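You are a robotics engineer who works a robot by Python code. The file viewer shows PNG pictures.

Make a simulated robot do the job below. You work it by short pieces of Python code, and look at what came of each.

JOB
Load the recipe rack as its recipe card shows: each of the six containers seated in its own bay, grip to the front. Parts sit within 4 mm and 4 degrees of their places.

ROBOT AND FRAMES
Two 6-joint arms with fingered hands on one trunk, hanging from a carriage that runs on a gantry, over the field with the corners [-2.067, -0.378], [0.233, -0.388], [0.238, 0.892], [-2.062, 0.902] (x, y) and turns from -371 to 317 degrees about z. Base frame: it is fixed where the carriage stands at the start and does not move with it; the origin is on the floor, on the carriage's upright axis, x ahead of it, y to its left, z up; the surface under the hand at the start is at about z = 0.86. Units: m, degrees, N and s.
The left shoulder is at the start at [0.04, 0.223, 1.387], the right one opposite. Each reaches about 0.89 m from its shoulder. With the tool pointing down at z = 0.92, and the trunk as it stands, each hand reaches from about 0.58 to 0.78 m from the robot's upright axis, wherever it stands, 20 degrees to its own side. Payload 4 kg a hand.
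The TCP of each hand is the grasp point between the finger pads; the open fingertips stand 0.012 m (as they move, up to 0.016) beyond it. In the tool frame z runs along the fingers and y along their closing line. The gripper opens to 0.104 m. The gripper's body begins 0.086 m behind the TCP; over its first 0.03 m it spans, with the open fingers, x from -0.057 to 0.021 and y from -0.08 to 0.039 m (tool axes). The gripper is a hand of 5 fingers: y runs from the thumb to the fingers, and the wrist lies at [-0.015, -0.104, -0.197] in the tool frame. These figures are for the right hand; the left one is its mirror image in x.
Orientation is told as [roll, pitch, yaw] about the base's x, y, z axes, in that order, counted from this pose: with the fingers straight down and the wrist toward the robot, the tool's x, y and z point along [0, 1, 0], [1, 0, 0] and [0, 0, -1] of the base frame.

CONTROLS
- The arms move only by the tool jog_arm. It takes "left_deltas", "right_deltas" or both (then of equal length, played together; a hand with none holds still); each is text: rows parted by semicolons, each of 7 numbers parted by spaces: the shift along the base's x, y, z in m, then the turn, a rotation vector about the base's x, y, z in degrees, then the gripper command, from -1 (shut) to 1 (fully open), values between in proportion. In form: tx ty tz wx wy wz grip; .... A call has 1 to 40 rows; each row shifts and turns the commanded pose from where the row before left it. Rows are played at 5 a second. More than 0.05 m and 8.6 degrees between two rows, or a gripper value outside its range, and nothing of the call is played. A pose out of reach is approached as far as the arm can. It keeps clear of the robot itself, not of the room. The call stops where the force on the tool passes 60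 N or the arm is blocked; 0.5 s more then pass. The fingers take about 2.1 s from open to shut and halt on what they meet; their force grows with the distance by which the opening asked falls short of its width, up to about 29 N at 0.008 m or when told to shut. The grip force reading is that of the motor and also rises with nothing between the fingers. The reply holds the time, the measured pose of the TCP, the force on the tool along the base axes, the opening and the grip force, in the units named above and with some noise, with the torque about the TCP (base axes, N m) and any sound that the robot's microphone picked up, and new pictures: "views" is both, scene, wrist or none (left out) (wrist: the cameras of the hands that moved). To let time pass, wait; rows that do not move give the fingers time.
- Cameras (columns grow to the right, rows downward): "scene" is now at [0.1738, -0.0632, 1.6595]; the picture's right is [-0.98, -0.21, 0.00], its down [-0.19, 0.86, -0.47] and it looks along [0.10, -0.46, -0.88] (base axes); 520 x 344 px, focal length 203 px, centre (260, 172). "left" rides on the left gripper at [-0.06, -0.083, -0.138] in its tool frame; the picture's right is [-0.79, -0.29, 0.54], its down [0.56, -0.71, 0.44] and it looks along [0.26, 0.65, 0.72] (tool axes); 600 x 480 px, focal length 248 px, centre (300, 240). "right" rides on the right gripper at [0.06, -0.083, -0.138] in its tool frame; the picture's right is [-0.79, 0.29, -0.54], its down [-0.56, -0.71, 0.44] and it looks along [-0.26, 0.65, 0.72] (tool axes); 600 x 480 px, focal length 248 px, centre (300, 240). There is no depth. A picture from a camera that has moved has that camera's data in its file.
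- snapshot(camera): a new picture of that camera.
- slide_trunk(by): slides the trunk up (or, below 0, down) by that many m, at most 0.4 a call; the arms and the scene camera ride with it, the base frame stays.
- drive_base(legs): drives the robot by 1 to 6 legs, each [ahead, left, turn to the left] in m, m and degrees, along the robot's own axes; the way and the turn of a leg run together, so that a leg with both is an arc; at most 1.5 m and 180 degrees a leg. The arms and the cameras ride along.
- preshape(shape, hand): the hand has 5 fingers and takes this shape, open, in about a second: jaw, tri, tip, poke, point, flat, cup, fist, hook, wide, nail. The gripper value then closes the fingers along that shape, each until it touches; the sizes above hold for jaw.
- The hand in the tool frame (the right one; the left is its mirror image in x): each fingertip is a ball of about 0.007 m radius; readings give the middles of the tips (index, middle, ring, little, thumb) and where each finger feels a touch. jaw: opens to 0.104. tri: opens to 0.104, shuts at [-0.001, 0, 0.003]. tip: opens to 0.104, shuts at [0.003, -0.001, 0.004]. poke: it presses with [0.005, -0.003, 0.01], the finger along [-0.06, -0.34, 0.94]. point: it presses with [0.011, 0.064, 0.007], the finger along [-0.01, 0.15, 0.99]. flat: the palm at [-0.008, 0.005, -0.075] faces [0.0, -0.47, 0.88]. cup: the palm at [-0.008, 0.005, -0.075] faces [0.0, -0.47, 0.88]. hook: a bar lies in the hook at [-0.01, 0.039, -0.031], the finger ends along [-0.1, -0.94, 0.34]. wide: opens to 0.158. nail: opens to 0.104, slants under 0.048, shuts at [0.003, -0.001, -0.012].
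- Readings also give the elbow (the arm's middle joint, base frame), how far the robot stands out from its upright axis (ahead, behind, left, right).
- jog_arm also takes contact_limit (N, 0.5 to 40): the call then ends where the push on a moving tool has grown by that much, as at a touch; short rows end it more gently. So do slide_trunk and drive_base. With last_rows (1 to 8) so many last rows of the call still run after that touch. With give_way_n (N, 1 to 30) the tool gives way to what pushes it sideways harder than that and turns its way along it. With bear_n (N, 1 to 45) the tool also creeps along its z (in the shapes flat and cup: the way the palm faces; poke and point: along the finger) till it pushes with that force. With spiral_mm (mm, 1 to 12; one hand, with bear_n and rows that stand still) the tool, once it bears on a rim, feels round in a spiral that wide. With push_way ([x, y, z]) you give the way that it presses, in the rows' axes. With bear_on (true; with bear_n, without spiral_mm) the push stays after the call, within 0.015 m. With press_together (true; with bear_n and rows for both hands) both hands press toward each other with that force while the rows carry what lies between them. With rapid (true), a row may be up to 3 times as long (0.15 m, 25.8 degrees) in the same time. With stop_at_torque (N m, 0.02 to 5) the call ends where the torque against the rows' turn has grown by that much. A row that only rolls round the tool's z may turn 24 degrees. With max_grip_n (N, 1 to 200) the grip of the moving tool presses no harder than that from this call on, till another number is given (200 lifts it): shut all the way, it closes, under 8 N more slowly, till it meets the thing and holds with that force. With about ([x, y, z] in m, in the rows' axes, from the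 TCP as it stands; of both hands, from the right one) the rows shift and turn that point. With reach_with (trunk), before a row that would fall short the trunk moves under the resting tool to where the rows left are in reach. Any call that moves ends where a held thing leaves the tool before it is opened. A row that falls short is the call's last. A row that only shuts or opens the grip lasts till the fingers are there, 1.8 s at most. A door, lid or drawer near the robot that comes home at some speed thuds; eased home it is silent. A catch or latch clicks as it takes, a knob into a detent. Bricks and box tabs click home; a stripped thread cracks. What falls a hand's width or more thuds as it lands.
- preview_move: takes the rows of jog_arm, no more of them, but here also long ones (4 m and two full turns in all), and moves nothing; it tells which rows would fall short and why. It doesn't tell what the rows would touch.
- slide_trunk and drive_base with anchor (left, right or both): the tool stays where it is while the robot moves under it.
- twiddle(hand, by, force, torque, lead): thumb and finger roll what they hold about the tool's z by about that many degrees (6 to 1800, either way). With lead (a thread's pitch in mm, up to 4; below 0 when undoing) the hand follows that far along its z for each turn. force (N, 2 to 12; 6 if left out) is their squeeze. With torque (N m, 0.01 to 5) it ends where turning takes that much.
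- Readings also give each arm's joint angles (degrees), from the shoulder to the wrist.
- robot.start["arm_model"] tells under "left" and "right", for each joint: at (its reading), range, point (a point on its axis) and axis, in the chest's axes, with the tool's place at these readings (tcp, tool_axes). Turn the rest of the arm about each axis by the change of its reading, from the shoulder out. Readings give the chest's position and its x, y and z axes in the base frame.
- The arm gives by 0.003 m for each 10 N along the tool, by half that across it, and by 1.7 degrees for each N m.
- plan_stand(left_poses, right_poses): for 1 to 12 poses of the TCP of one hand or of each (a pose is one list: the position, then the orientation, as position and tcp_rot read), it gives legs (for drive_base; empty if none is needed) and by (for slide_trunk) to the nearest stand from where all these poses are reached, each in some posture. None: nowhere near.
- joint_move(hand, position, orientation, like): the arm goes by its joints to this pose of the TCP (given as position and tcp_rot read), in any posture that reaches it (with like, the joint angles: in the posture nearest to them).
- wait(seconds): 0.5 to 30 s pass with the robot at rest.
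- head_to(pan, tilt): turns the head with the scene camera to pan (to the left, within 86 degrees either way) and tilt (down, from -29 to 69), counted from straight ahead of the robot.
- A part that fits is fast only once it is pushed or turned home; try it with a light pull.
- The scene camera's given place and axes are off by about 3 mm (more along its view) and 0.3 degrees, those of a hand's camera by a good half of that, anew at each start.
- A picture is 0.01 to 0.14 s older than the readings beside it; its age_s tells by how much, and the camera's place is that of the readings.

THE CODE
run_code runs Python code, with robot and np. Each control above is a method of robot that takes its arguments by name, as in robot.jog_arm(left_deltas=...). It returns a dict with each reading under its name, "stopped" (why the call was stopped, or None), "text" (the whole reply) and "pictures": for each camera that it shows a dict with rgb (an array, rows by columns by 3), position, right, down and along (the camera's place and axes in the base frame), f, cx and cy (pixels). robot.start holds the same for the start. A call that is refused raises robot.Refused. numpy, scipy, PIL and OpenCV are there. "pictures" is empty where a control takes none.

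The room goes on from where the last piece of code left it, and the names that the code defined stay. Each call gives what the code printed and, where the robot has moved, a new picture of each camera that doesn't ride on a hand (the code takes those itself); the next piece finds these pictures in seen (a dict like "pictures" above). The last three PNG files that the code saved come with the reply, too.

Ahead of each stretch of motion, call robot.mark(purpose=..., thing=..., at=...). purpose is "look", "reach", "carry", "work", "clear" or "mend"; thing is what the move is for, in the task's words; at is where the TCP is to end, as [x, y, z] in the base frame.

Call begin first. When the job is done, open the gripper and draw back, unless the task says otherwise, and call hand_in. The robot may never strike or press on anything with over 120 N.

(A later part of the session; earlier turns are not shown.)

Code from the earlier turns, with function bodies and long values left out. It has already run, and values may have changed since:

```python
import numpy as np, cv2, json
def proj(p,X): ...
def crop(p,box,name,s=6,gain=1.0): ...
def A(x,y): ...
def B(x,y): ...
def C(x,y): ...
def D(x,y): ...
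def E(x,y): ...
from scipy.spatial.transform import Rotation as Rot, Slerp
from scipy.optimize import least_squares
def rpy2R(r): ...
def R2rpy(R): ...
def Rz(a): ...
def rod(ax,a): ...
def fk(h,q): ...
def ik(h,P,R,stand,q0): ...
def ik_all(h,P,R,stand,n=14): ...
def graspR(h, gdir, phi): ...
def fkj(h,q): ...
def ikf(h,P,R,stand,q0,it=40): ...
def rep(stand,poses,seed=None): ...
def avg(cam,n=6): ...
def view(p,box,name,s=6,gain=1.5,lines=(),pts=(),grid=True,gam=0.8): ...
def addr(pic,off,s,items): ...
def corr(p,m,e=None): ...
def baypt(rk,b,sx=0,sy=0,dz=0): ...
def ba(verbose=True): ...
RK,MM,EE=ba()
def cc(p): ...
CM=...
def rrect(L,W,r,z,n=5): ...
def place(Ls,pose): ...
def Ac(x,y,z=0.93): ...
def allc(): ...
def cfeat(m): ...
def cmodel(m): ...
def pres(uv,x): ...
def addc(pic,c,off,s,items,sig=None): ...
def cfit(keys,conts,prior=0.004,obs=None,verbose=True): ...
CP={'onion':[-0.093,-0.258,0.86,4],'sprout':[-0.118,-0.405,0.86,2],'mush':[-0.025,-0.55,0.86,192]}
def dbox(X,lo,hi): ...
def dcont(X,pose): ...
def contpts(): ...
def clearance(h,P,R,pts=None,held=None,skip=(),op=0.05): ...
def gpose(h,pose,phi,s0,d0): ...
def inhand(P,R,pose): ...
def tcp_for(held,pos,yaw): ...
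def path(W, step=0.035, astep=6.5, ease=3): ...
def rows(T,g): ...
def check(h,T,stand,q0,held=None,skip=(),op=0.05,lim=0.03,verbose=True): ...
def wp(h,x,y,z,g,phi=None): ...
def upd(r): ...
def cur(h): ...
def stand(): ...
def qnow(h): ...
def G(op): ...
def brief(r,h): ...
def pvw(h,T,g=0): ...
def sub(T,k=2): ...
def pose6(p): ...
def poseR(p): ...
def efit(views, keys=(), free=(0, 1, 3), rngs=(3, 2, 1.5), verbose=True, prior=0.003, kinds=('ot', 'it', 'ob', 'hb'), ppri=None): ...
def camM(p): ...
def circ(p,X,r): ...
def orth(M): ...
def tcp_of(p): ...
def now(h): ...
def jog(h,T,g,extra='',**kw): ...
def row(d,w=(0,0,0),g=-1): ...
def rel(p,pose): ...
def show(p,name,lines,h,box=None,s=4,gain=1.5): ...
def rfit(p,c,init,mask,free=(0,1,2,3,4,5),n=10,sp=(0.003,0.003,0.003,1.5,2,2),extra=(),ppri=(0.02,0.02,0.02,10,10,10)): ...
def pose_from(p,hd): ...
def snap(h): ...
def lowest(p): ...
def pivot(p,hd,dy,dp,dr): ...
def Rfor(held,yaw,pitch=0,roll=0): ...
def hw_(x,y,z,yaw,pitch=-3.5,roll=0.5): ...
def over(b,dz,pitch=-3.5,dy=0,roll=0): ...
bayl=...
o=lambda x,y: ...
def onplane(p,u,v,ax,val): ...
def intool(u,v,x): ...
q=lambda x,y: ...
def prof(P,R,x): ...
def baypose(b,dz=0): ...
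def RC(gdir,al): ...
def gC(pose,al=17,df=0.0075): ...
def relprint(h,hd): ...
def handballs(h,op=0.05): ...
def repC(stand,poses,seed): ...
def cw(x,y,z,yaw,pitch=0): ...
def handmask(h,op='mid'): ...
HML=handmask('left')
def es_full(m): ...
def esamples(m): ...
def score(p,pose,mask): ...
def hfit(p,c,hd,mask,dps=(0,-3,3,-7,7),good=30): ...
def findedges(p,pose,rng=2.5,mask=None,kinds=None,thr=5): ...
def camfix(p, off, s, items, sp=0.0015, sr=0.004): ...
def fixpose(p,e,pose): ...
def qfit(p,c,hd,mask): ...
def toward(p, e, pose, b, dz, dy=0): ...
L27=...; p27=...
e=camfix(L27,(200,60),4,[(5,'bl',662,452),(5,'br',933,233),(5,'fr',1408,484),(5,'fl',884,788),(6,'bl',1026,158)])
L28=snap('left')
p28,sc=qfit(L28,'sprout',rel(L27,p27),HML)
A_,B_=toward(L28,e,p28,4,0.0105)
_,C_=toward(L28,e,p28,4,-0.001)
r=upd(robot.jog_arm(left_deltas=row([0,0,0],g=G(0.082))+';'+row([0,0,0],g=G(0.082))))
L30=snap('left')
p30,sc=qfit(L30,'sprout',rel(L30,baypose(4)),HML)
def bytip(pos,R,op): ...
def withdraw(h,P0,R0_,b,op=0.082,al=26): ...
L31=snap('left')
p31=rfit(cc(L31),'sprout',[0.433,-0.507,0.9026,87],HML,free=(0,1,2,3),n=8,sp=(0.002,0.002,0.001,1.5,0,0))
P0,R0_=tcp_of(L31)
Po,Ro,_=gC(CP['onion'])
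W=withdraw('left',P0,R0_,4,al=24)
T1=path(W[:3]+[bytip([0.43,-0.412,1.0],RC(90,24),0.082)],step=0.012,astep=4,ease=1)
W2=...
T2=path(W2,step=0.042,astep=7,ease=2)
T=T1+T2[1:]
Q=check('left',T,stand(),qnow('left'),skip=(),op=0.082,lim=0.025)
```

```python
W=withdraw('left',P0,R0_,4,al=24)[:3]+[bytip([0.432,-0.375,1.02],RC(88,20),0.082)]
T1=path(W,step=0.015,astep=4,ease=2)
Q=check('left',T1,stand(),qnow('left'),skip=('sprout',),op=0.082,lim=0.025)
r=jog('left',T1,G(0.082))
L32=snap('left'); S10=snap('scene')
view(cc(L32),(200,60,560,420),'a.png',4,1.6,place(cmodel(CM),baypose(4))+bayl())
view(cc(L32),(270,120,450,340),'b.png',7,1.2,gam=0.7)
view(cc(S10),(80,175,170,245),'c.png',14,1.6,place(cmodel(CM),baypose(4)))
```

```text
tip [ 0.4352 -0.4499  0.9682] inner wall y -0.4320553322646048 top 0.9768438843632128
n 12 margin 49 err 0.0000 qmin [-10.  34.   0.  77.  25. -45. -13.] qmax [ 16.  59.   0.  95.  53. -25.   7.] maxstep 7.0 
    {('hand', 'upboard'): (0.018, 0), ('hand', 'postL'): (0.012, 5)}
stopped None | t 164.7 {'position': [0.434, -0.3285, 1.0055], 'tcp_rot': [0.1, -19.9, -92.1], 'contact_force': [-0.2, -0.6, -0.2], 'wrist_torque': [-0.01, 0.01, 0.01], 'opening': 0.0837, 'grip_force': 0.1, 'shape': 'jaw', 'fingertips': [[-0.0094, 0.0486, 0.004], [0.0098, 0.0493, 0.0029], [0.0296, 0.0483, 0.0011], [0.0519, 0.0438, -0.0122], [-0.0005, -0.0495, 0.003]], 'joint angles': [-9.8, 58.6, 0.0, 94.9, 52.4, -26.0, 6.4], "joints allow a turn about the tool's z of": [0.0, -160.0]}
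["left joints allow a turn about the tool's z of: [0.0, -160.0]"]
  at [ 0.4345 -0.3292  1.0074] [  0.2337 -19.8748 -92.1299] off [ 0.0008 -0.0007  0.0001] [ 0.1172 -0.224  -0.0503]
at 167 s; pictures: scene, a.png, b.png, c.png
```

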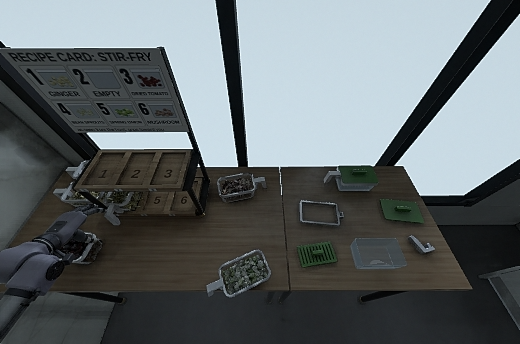

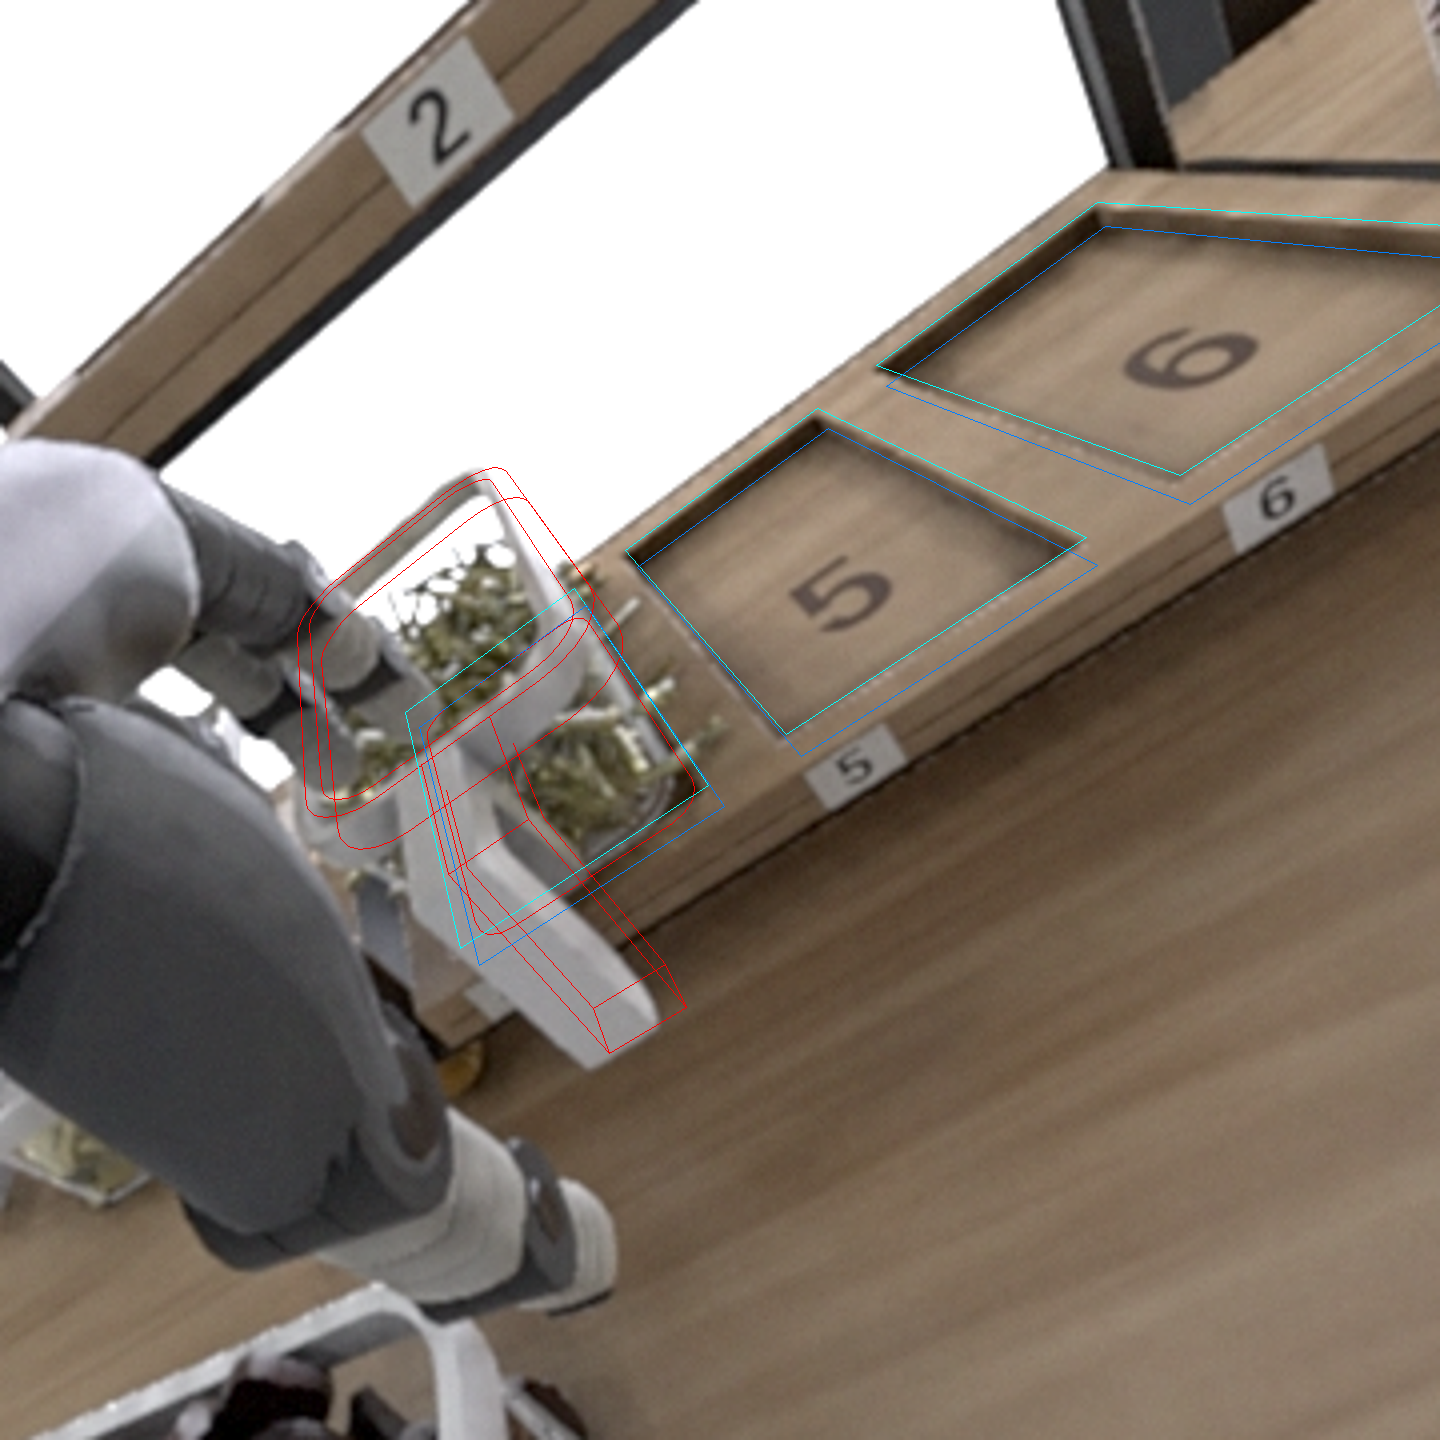

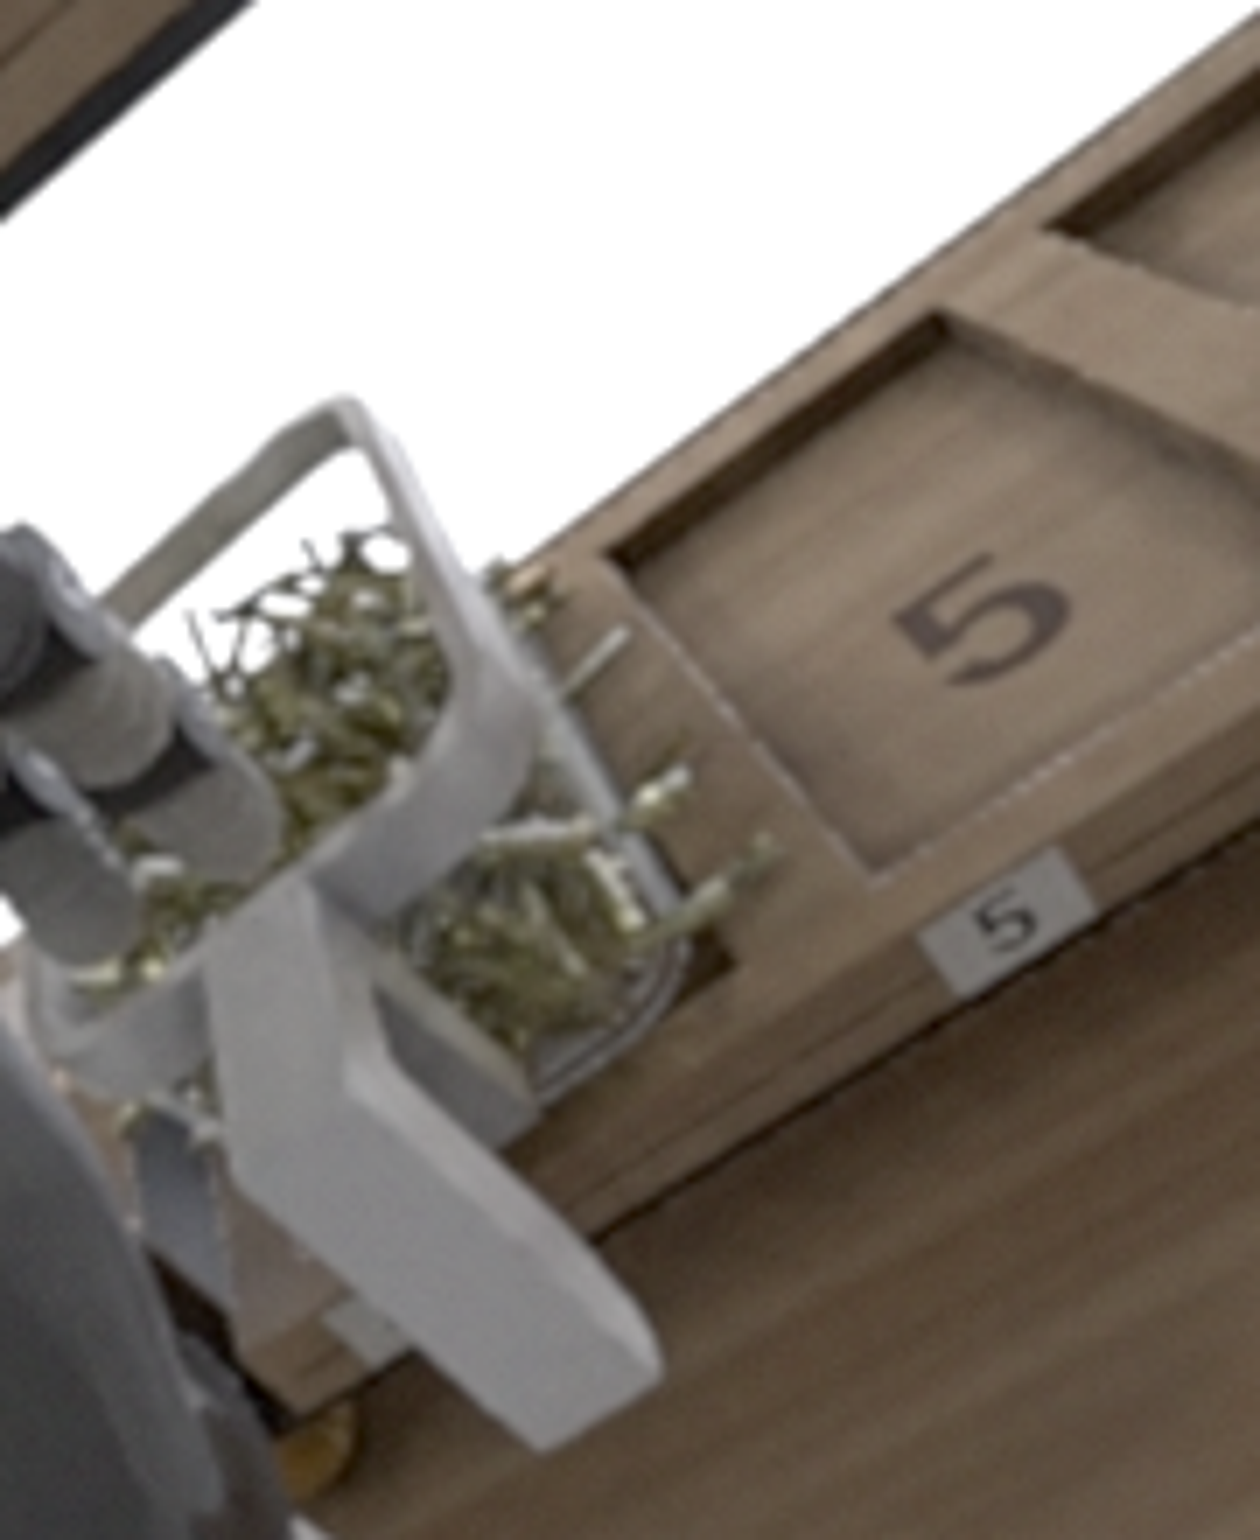

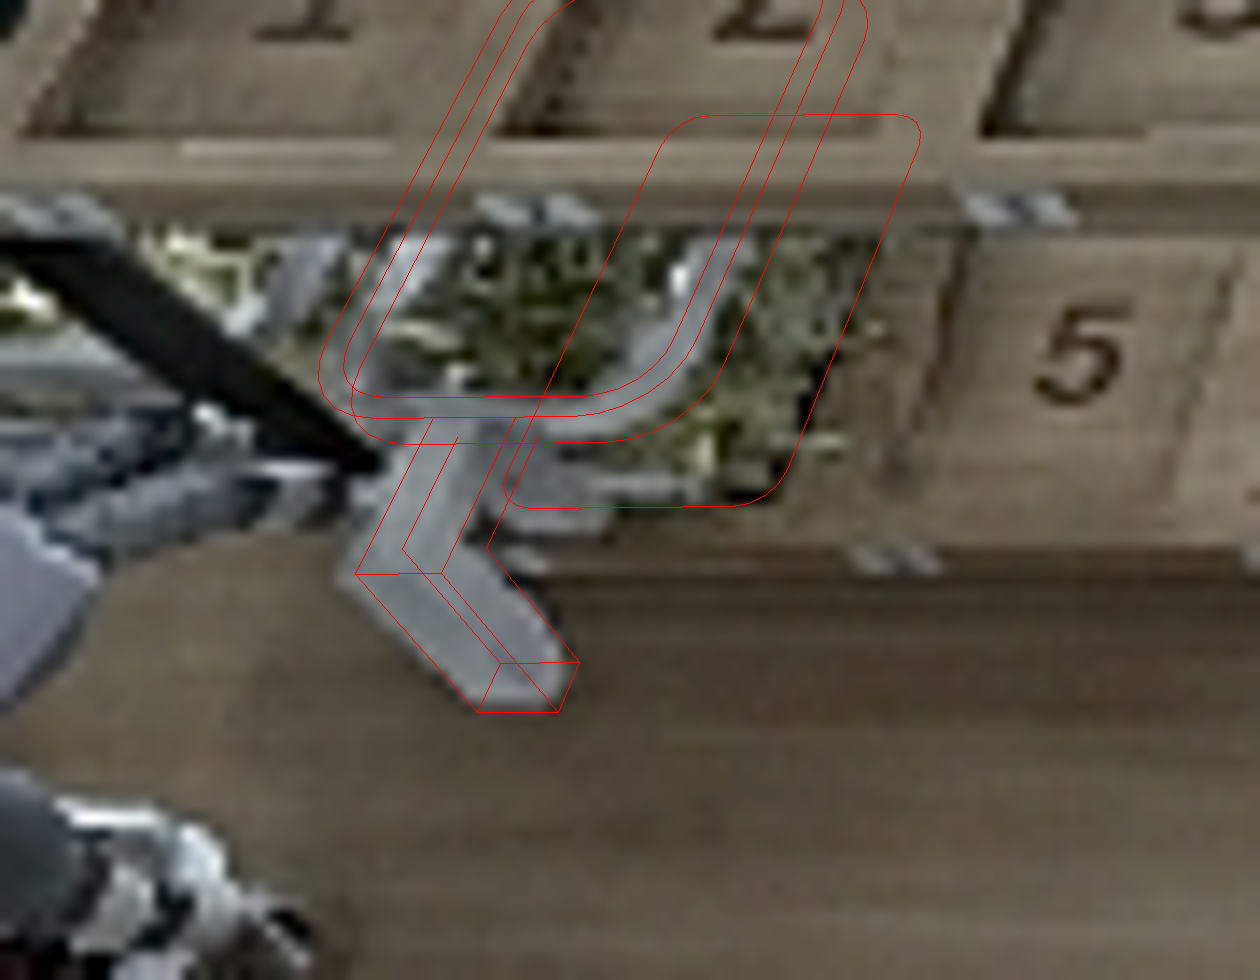

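```python
e=camfix(L32,(200,60),4,[(5,'bl',627,557),(5,'br',820,416),(5,'fr',1088,544),(5,'fl',788,744),(6,'bl',877,370),(6,'br',1097,205),(6,'fl',1180,485),(4,'fr',706,793)])
def mfit(pc,off,s,items,init,free=range(6)):
    F=cfeat(CM); free=list(free); base=np.array(pose6(init),float)
    def f(x):
        ps=base.copy(); ps[free]=x; r=[]
        for k,*xy in items:
            uv=proj(pc,F[k]@poseR(ps).T+ps[:3])
            for a,b in xy: r+=pres(uv,np.array([off[0]+a/s,off[1]+b/s]))
        return np.array(r)
    so=least_squares(f,base[free],x_scale='jac'); ps=base.copy(); ps[free]=so.x; print('  mfit',np.round(ps,4),'rms px %.2f'%np.sqrt(np.mean(so.fun**2))); return ps
L32f=corr(L32,MM['left'],e)
it=[('bo-',(540,1452)),('bo+',(664,1378)),('top-',(238,1180)),('top+',(352,1100)),('root+',(305,872)),('root-',(207,935)),('ot',(345,393),(230,487),(130,575)),('ob',(480,838),(420,885),(110,1100)),('it',(455,690),(390,795),(130,1005))]
p32=mfit(L32f,(270,120),7,it,baypose(4)); mfit(L32f,(270,120),7,it,baypose(4),(0,1,3)); print(np.round(baypose(4),4))
L33=snap('left')
view(L32f,(270,120,400,340),'a.png',6,1.3,place(cmodel(CM),p32)+bayl(),gam=0.7)
view(corr(L33,MM['left'],e),(270,120,400,340),'b.png',6,1.3,place(cmodel(CM),p32)+bayl(),gam=0.7)
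```

```text
camfix [-0.0015 -0.001   0.0007] [-0.1192 -0.0782  0.0026] rms px 0.39
  mfit [ 0.4268 -0.509   0.904  85.4338  1.035   6.0143] rms px 1.30
  mfit [ 0.4391 -0.5087  0.9026 88.843   0.      0.    ] rms px 2.44
[ 0.4317 -0.5069  0.9026 89.8515]
at 171 s; pictures: a.png, b.png
```

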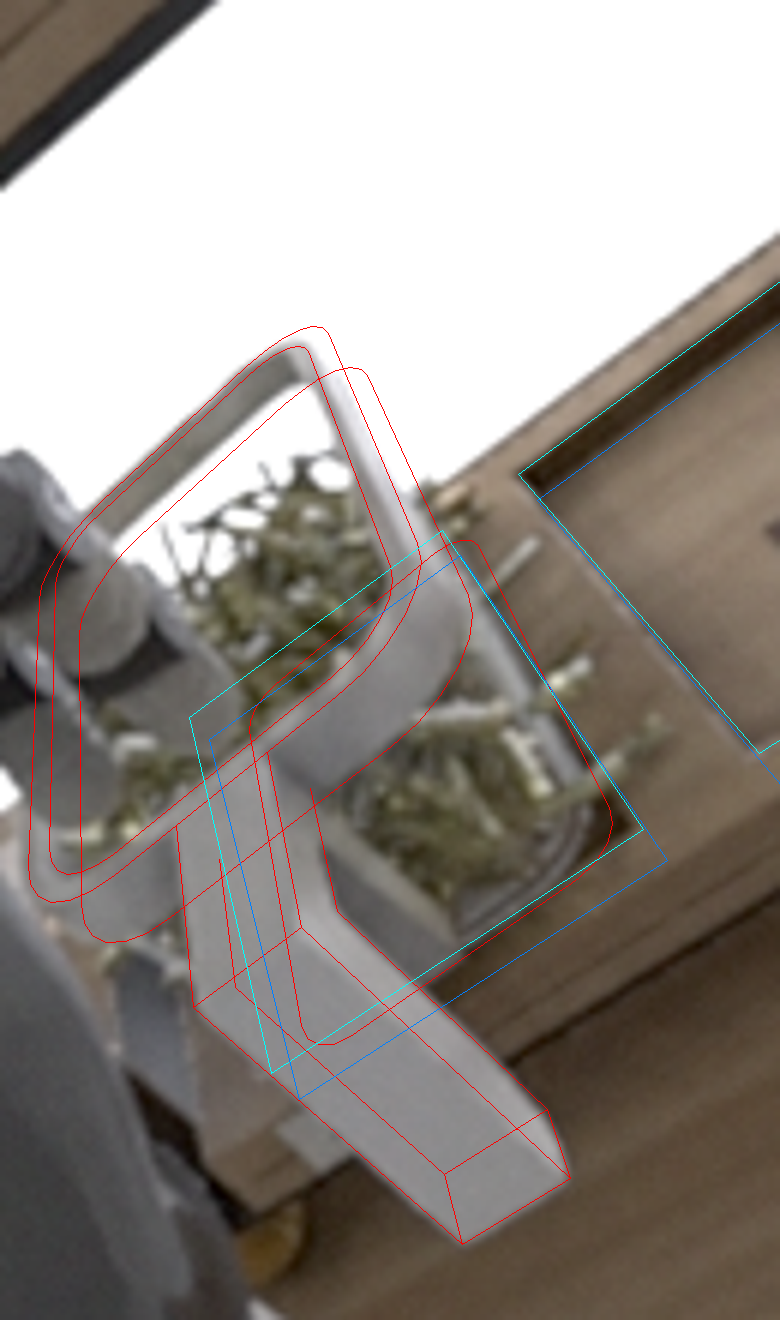

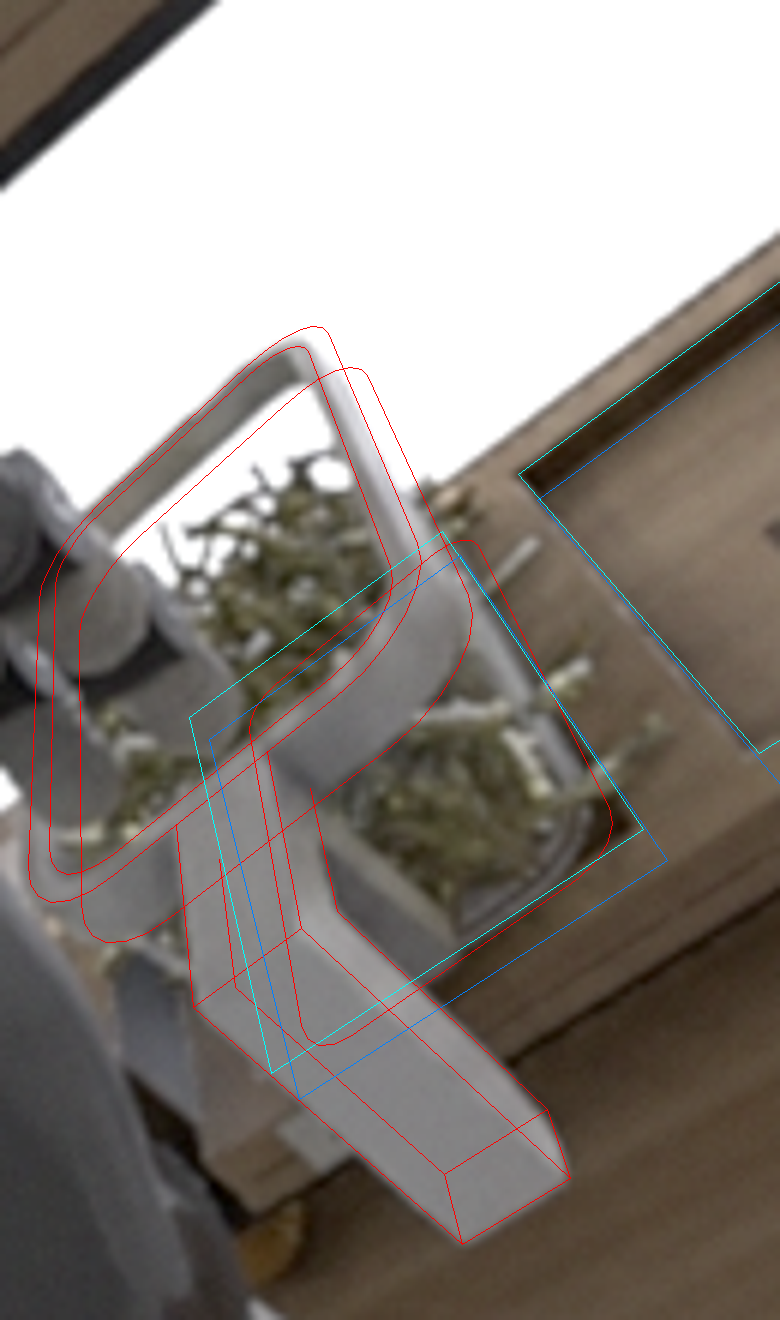

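```python
_cf0=cfeat if '_cf0' not in globals() else _cf0
def cfeat2(m):
    F=_cf0(m); L,W,H,rw,rt=m['L'],m['W'],m['H'],m['rw'],m['rt']
    for k,(l,w,z) in {'ot':(L,W,H),'ob':(L,W,H-rt),'it':(L-2*rw,W-2*rw,H),'ib':(L-2*rw,W-2*rw,H-rt),'bot':(m['bl'],m['bw'],0)}.items():
        F[k+'F']=np.array([[-l/2,-w/2,z],[-l/2,w/2,z]]);F[k+'N']=np.array([[l/2,-w/2,z],[l/2,w/2,z]])
        F[k+'+']=np.array([[-l/2,w/2,z],[l/2,w/2,z]]);F[k+'-']=np.array([[-l/2,-w/2,z],[l/2,-w/2,z]])
    return F
def mfit(sets,init,free=range(6)):
    F=cfeat2(CM); free=list(free); base=np.array(pose6(init),float)
    def f(x):
        ps=base.copy(); ps[free]=x; r=[]
        for pc,off,s,items in sets:
            for k,*xy in items:
                uv=proj(pc,F[k]@poseR(ps).T+ps[:3])
                for a,b in xy: r+=pres(uv,np.array([off[0]+a/s,off[1]+b/s]))
        return np.array(r)
    so=least_squares(f,base[free],x_scale='jac'); ps=base.copy(); ps[free]=so.x; print('  mfit',np.round(ps,4),'rms px %.2f'%np.sqrt(np.mean(so.fun**2)),np.round(so.fun,1)); return ps
s1=(L32f,(270,120),7,[('bo-',(540,1452)),('bo+',(664,1378)),('top-',(238,1180)),('root+',(305,872)),('root-',(207,935)),('obN',(420,885),(150,1085)),('itN',(380,803),(150,990))])
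s2=(L32f,(270,120),6,[('it+',(330,420),(365,510)),('otF',(200,412),(120,482))])
p32=mfit([s1,s2],baypose(4)); pf=mfit([s1,s2],baypose(4),(0,1,3))
S11=avg('scene',3)
view(L32f,(270,120,400,340),'a.png',6,1.3,place(cmodel(CM),p32)+bayl(),gam=0.7)
view(cc(S11),(80,175,170,245),'b.png',12,1.6,place(cmodel(CM),p32))
view(cc(S11),(80,175,170,245),'c.png',12,1.6,place(cmodel(CM),pf))
```

```text
mfit [ 0.4299 -0.5088  0.9046 86.6548  0.9321  4.3062] rms px 1.25 [-0.5 -0.1  0.2 -0.7 -1.1 -1.9  1.4  0.1 -0.3  3.3 -1.4 -1.8  1.   1.7  0.1  0.7  0.6  0.4]
  mfit [ 0.4381 -0.5086  0.9026 89.1044  0.      0.    ] rms px 1.76 [-2.1  0.8 -0.9  0.3  0.6 -4.2  2.7 -0.2  0.1  2.6 -2.4 -0.8 -0.2  2.4 -1.6  0.4 -1.6 -0.7]
at 177 s; pictures: a.png, b.png, c.png
```

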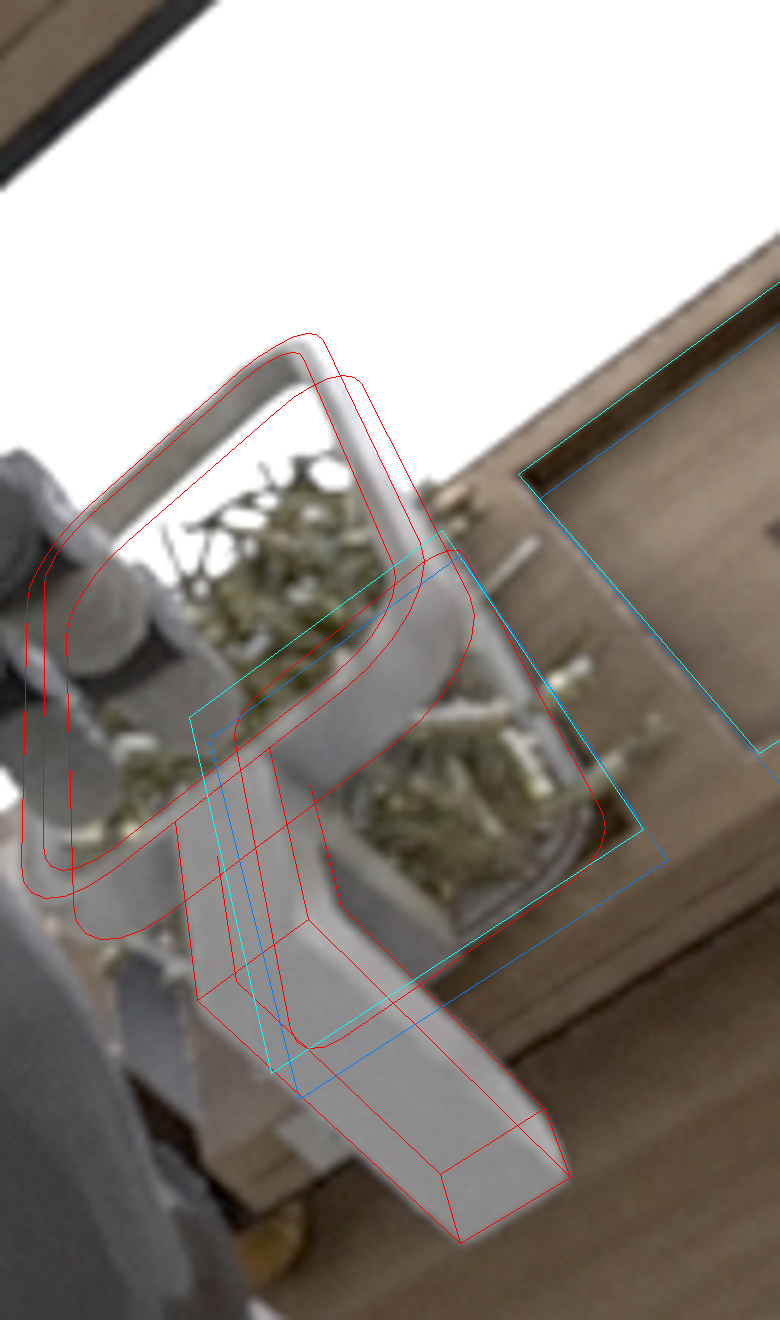

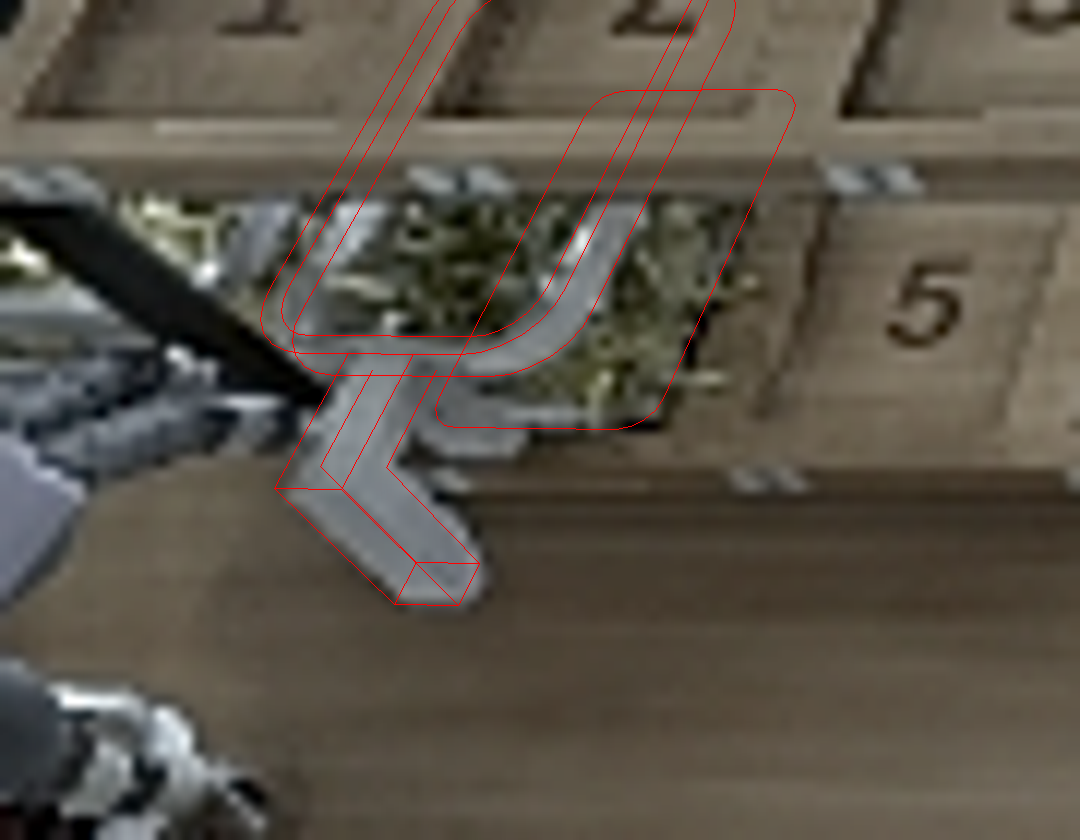

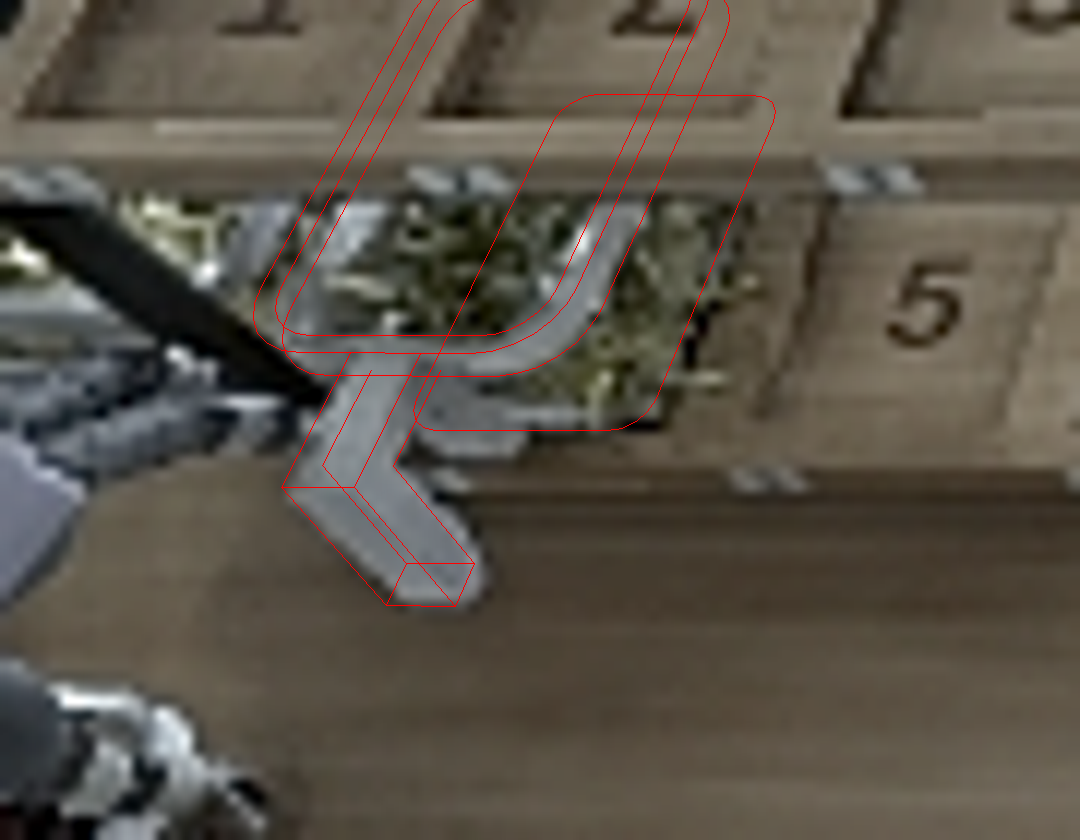

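```python
def gC6(pose,al=17,df=0.0075):
    P,R,op=gC([0,0,0,0],al,df); Rc=poseR(pose); return np.array(pose[:3])+Rc@P,Rc@R
pnow=p32.copy(); pnow[5]=4.5
Pg,Rg=gC6(pnow,18); Pg=Pg-e[:3]; P0,R0_=now('left')
op=0.082; tipg=Pg+Rg@np.array([0,op/2+0.007,0.004]); print(tipg)
Rm=poseR(pnow)@RC(0,22)
W=[(P0,R0_),bytip(tipg+[0,0.022,0.027],Rm,op),bytip(tipg+[0,0.003,0.016],Rm,op),(Pg,Rg)]
T=path(W,step=0.015,astep=4,ease=2)
Q=check('left',T,stand(),qnow('left'),skip=('sprout',),op=0.082,lim=0.025); pvw('left',T)
for P,R in T: print((handballs('left',0.082)[[0,6,12,18,24],:3]@R.T+P)[:,1:].round(4).tolist())
```

```text
[ 0.4403 -0.4492  0.9716]
n 9 margin 49 err 0.0000 qmin [-10.  43.   0.  68.  53. -40. -27.] qmax [ 18.  59.   0.  95.  71. -26.   7.] maxstep 8.0 
    {('hand', 'postL'): (-0.001, 7), ('hand', 'upboard'): (0.018, 7)}
  PV: every row is in reach
[[-0.375, 1.0209], [-0.3761, 1.02], [-0.3754, 1.0239], [-0.3714, 1.0371], [-0.2851, 0.9883]]
[[-0.3791, 1.0198], [-0.3802, 1.0187], [-0.3796, 1.0223], [-0.3755, 1.0352], [-0.2895, 0.9864]]
[[-0.3873, 1.0172], [-0.3885, 1.0157], [-0.3879, 1.0189], [-0.3839, 1.0313], [-0.2982, 0.9824]]
[[-0.3995, 1.0126], [-0.4009, 1.0107], [-0.4004, 1.0134], [-0.3963, 1.0252], [-0.311, 0.9762]]
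[[-0.4118, 1.0073], [-0.4132, 1.005], [-0.4128, 1.0074], [-0.4087, 1.0188], [-0.3237, 0.9698]]
[[-0.424, 1.0013], [-0.4256, 0.9989], [-0.4251, 1.0011], [-0.421, 1.0123], [-0.3361, 0.9633]]
[[-0.4366, 0.9955], [-0.4381, 0.9931], [-0.4377, 0.9953], [-0.4336, 1.0065], [-0.3487, 0.9575]]
[[-0.4462, 0.9861], [-0.4477, 0.9837], [-0.4473, 0.9859], [-0.4433, 0.9971], [-0.3581, 0.9486]]
[[-0.448, 0.9771], [-0.4494, 0.9747], [-0.4492, 0.977], [-0.4457, 0.9884], [-0.3584, 0.9434]]
[[-0.4483, 0.9732], [-0.4498, 0.9708], [-0.4496, 0.9731], [-0.4464, 0.9846], [-0.3581, 0.9414]]
at 182 s; pictures: scene
```

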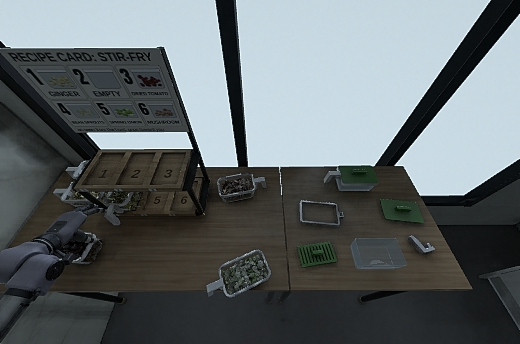

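```python
robot.mark(purpose="mend",thing="bean sprouts container",at=[0.438,-0.405,0.962])
Pg,_=gC6(pnow,18); Pg=Pg-e[:3]; Pg[0]=0.4385; Rg=RC(88,19); tipg=Pg+Rg@np.array([0,op/2+0.007,0.004]); Rm=RC(88,22)
W=[(P0,R0_),bytip(tipg+[-0.001,0.022,0.027],Rm,op),bytip(tipg+[0,0.003,0.016],Rm,op),(Pg,Rg)]
T=path(W,step=0.015,astep=4,ease=2)
Q=check('left',T,stand(),qnow('left'),skip=('sprout',),op=0.082,lim=0.025)
r=jog('left',T,G(0.082),contact_limit=5)
if r['stopped'] is None:
    r=upd(robot.jog_arm(left_deltas=row([0,0,0])+';'+row([0,0,0]))); brief(r,'left')
L34=snap('left')
view(cc(L34),(200,60,560,420),'a.png',4,1.5,place(cmodel(CM),p32)+bayl(),gam=0.7)
view(cc(L34),(260,120,420,390),'b.png',6,1.3,gam=0.7)
```

```text
n 9 margin 49 err 0.0000 qmin [-10.  41.   0.  73.  53. -38. -21.] qmax [ 15.  59.   0.  95.  59. -26.   7.] maxstep 5.0 
    {('hand', 'postL'): (0.006, 7), ('hand', 'upboard'): (0.015, 7)}
stopped None | t 186.8 {'position': [0.4365, -0.4032, 0.9585], 'tcp_rot': [-0.1, -19.0, -91.6], 'contact_force': [-0.2, -0.7, 0.1], 'wrist_torque': [0.01, 0.0, 0.02], 'opening': 0.0837, 'grip_force': 0.0, 'shape': 'jaw', 'fingertips': [[-0.0094, 0.0486, 0.004], [0.0098, 0.0493, 0.0029], [0.0296, 0.0483, 0.0011], [0.0519, 0.0438, -0.0122], [-0.0005, -0.0495, 0.003]], 'joint angles': [15.3, 40.8, 0.0, 72.4, 56.3, -37.8, -20.7], "joints allow a turn about the tool's z of": [50.0, -140.0]}
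["left joints allow a turn about the tool's z of: [50.0, -140.0]"]
  at [ 0.4378 -0.4035  0.9598] [ -0.2319 -18.8892 -91.74  ] off [-0.0007 -0.001   0.    ] [0.1179 0.2156 0.1847]
stopped None | t 189.7 {'position': [0.4361, -0.4025, 0.9587], 'tcp_rot': [-0.2, -18.4, -91.6], 'contact_force': [-1.8, 0.4, 1.5], 'mean force': [-0.38, 0.02, 0.26], 'wrist_torque': [0.28, 0.0, -0.05], 'opening': 0.0503, 'grip_force': 24.0, 'shape': 'jaw', 'fingertips': [[-0.0084, 0.0343, 0.0047], [0.0102, 0.0353, 0.0038], [0.0293, 0.0368, -0.0005], [0.0504, 0.0378, -0.011], [0.0, -0.0358, 0.0028]], 'touch': [[-0.01, 0.0304, 0.003], [0.0101, 0.03, 0.0039], [0.0295, 0.0318, -0.0005], None, [0.0007, -0.031, 0.0053]], 'joint angles': [15.6, 40.8, 0.0, 72.5, 55.9, -38.6, -20.4], "joints allow a turn about the tool's z of": [50.0, -140.0]}
["left joints allow a turn about the tool's z of: [50.0, -140.0]"]
at 191 s; pictures: scene, a.png, b.png
```

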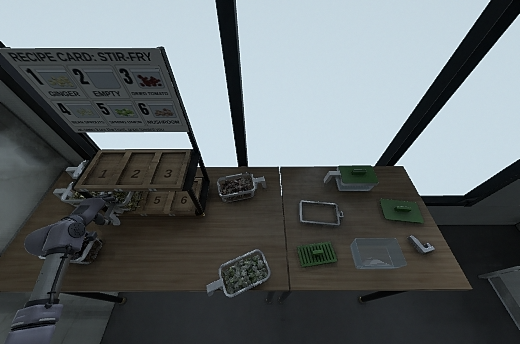

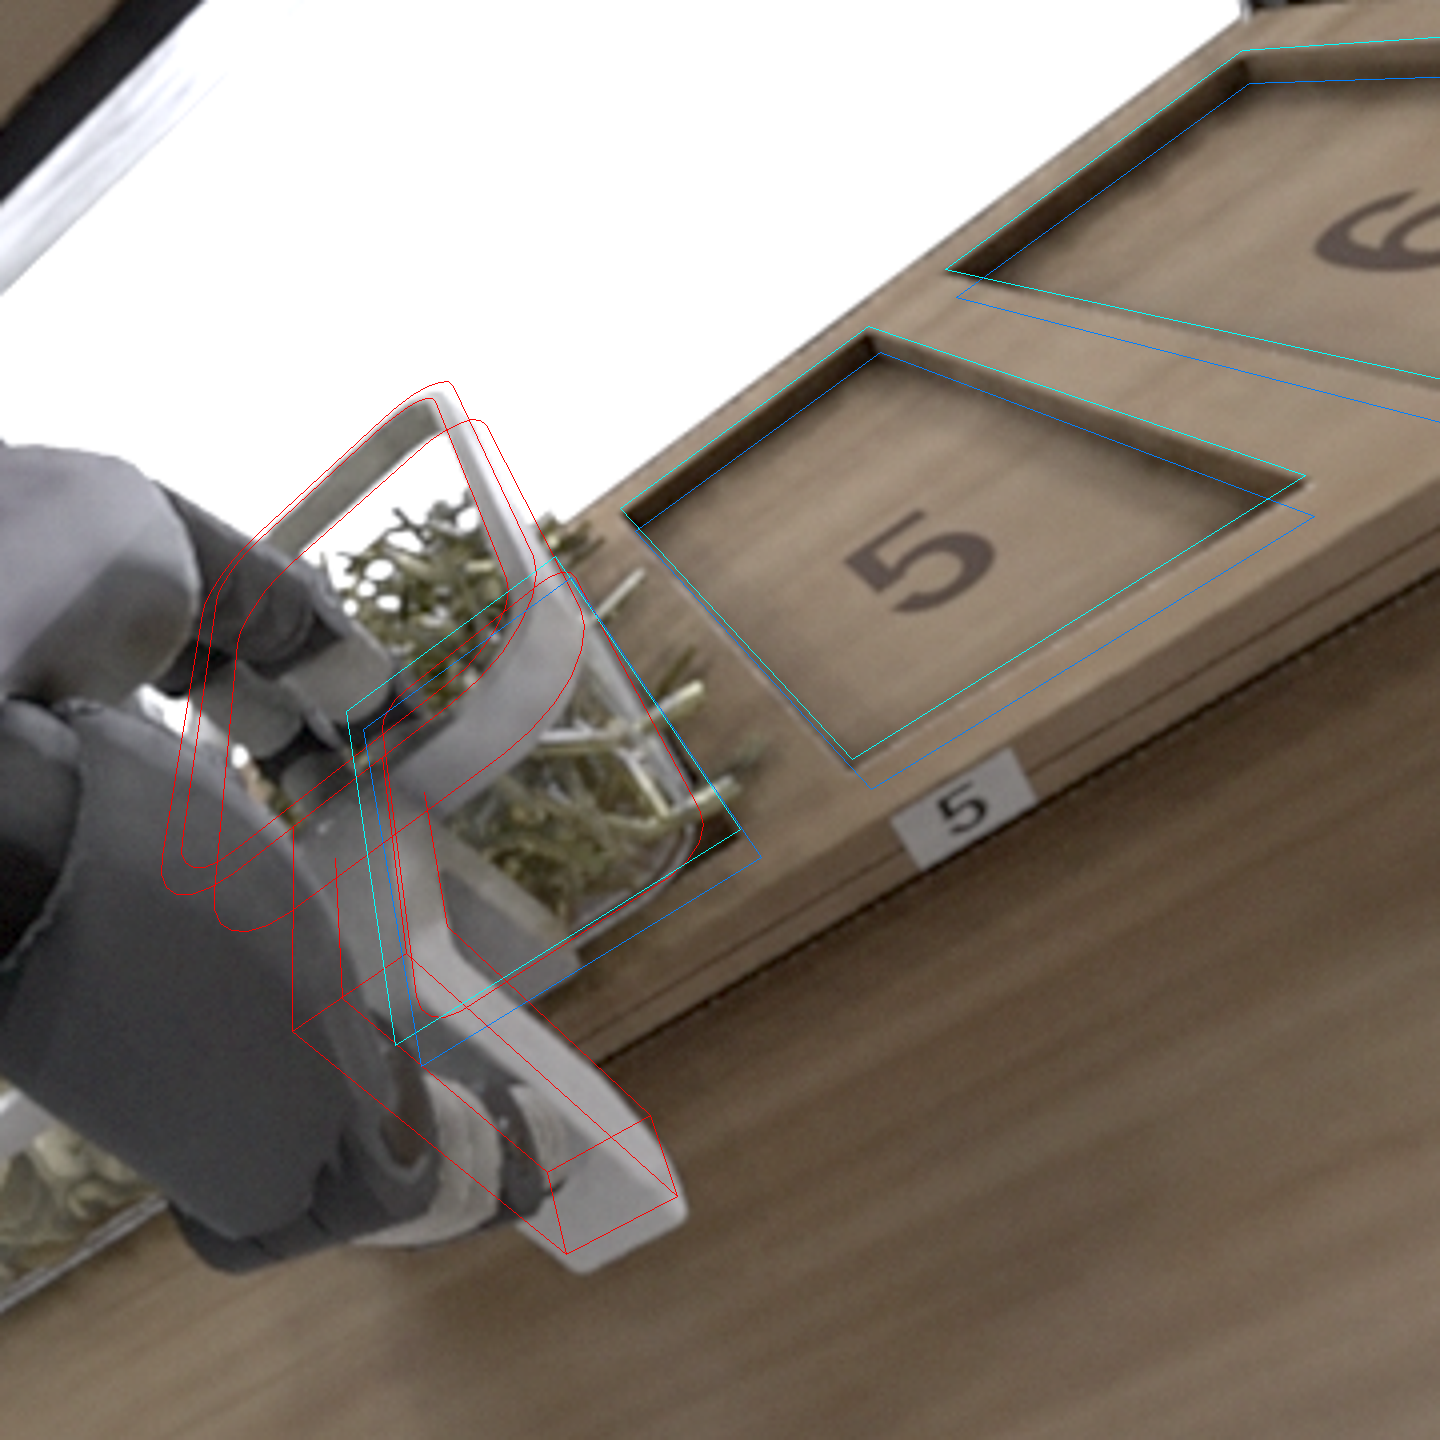

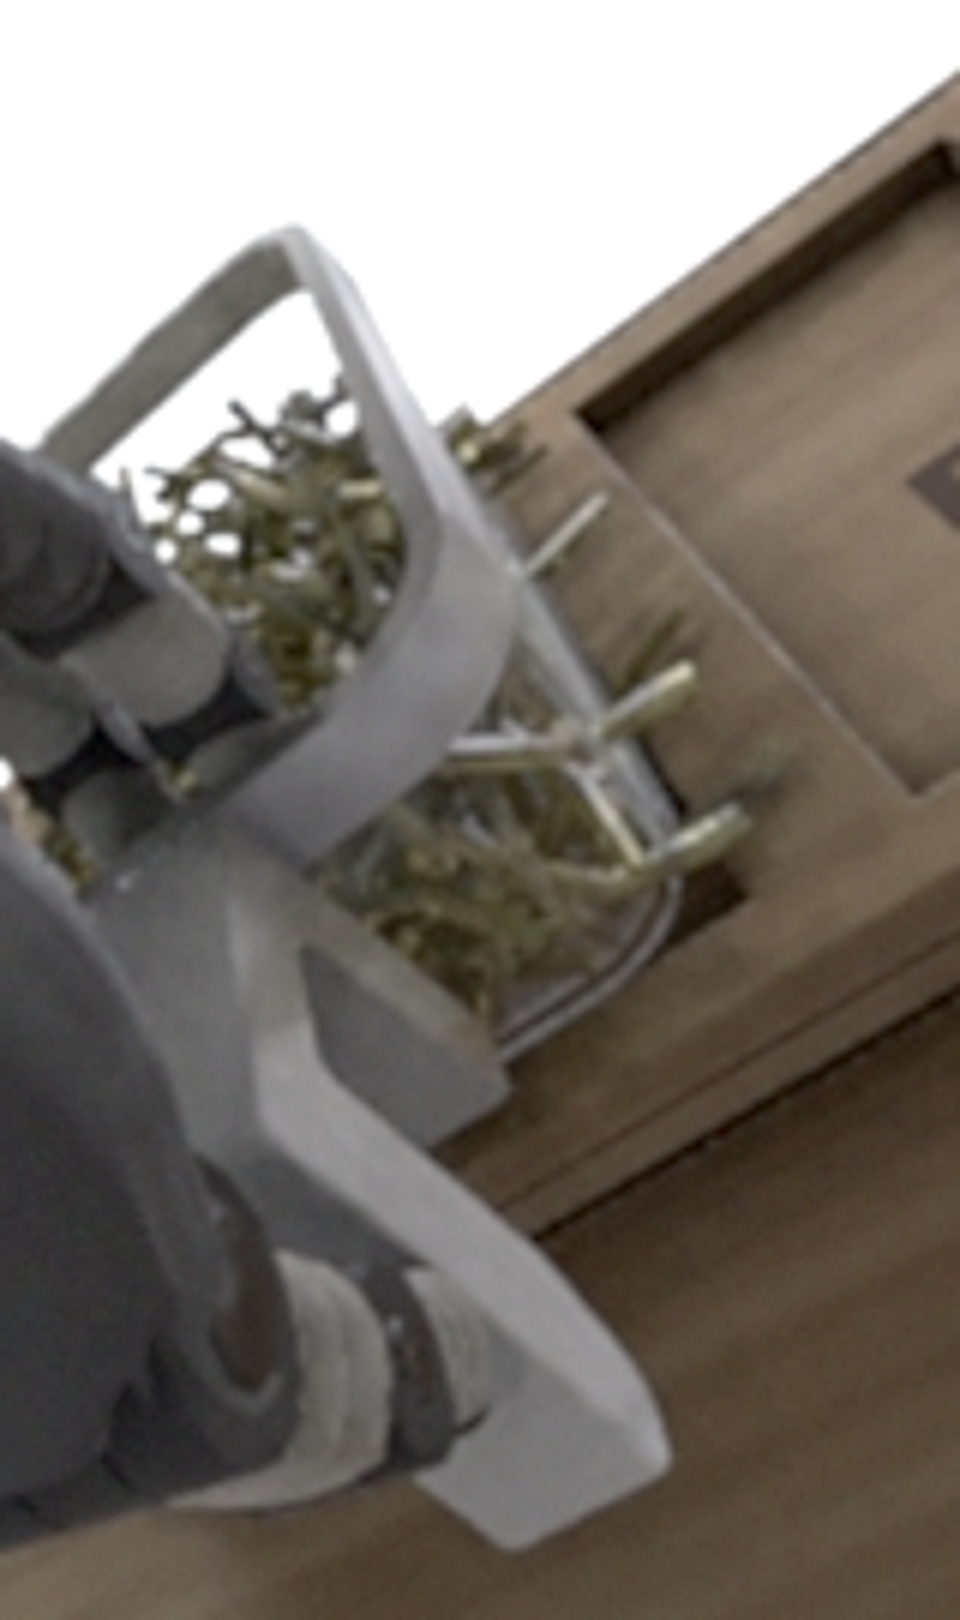

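```python
e=camfix(L34,(200,60),4,[(5,'bl',620,513),(5,'br',868,331),(5,'fr',1312,484),(5,'fl',853,771),(6,'bl',945,270),(6,'br',1243,52),(4,'fr',743,836)])
L34f=corr(L34,MM['left'],e)
s1=(L34f,(260,120),6,[('bo-',(510,1553)),('bo+',(672,1470)),('out+',(300,1165)),('bar+',(240,900),(255,1050)),('obN',(320,858)),('itN',(265,770)),('it+',(340,370),(385,480)),('otF',(200,300),(100,400)),('ibF',(220,350),(130,430))])
pm=mfit([s1],p32)
pa=rfit(L34f,'sprout',pm,HML,n=5,sp=(0.001,0.001,0.001,1,1,1))
relprint('left',rel(L34,pm))
view(L34f,(260,120,420,390),'a.png',5,1.3,place(cmodel(CM),pm)+bayl(),gam=0.7)
view(L34f,(260,120,420,390),'b.png',5,1.3,place(cmodel(CM),pa)+bayl(),gam=0.7)
```

```text
camfix [-0.0007 -0.0021  0.0004] [ 0.0588 -0.0269 -0.0773] rms px 0.38
  mfit [ 0.4284 -0.5107  0.9028 85.6826  2.7891  5.307 ] rms px 1.68 [-0.2 -0.4  0.  -0.1  0.1 -0.5  0.4 -2.5  2.   0.3 -0.3  2.4  3.  -2.7 -3. ]
  fit sprout [ 0.4301 -0.5077  0.9042 87.1923  1.3678  4.5796] score 26
  in hand: s -0.0222 side 0.0056 d 0.0121 | yaw -2.5 pitch 1.3 roll 5.1
at 191 s; pictures: a.png, b.png
```

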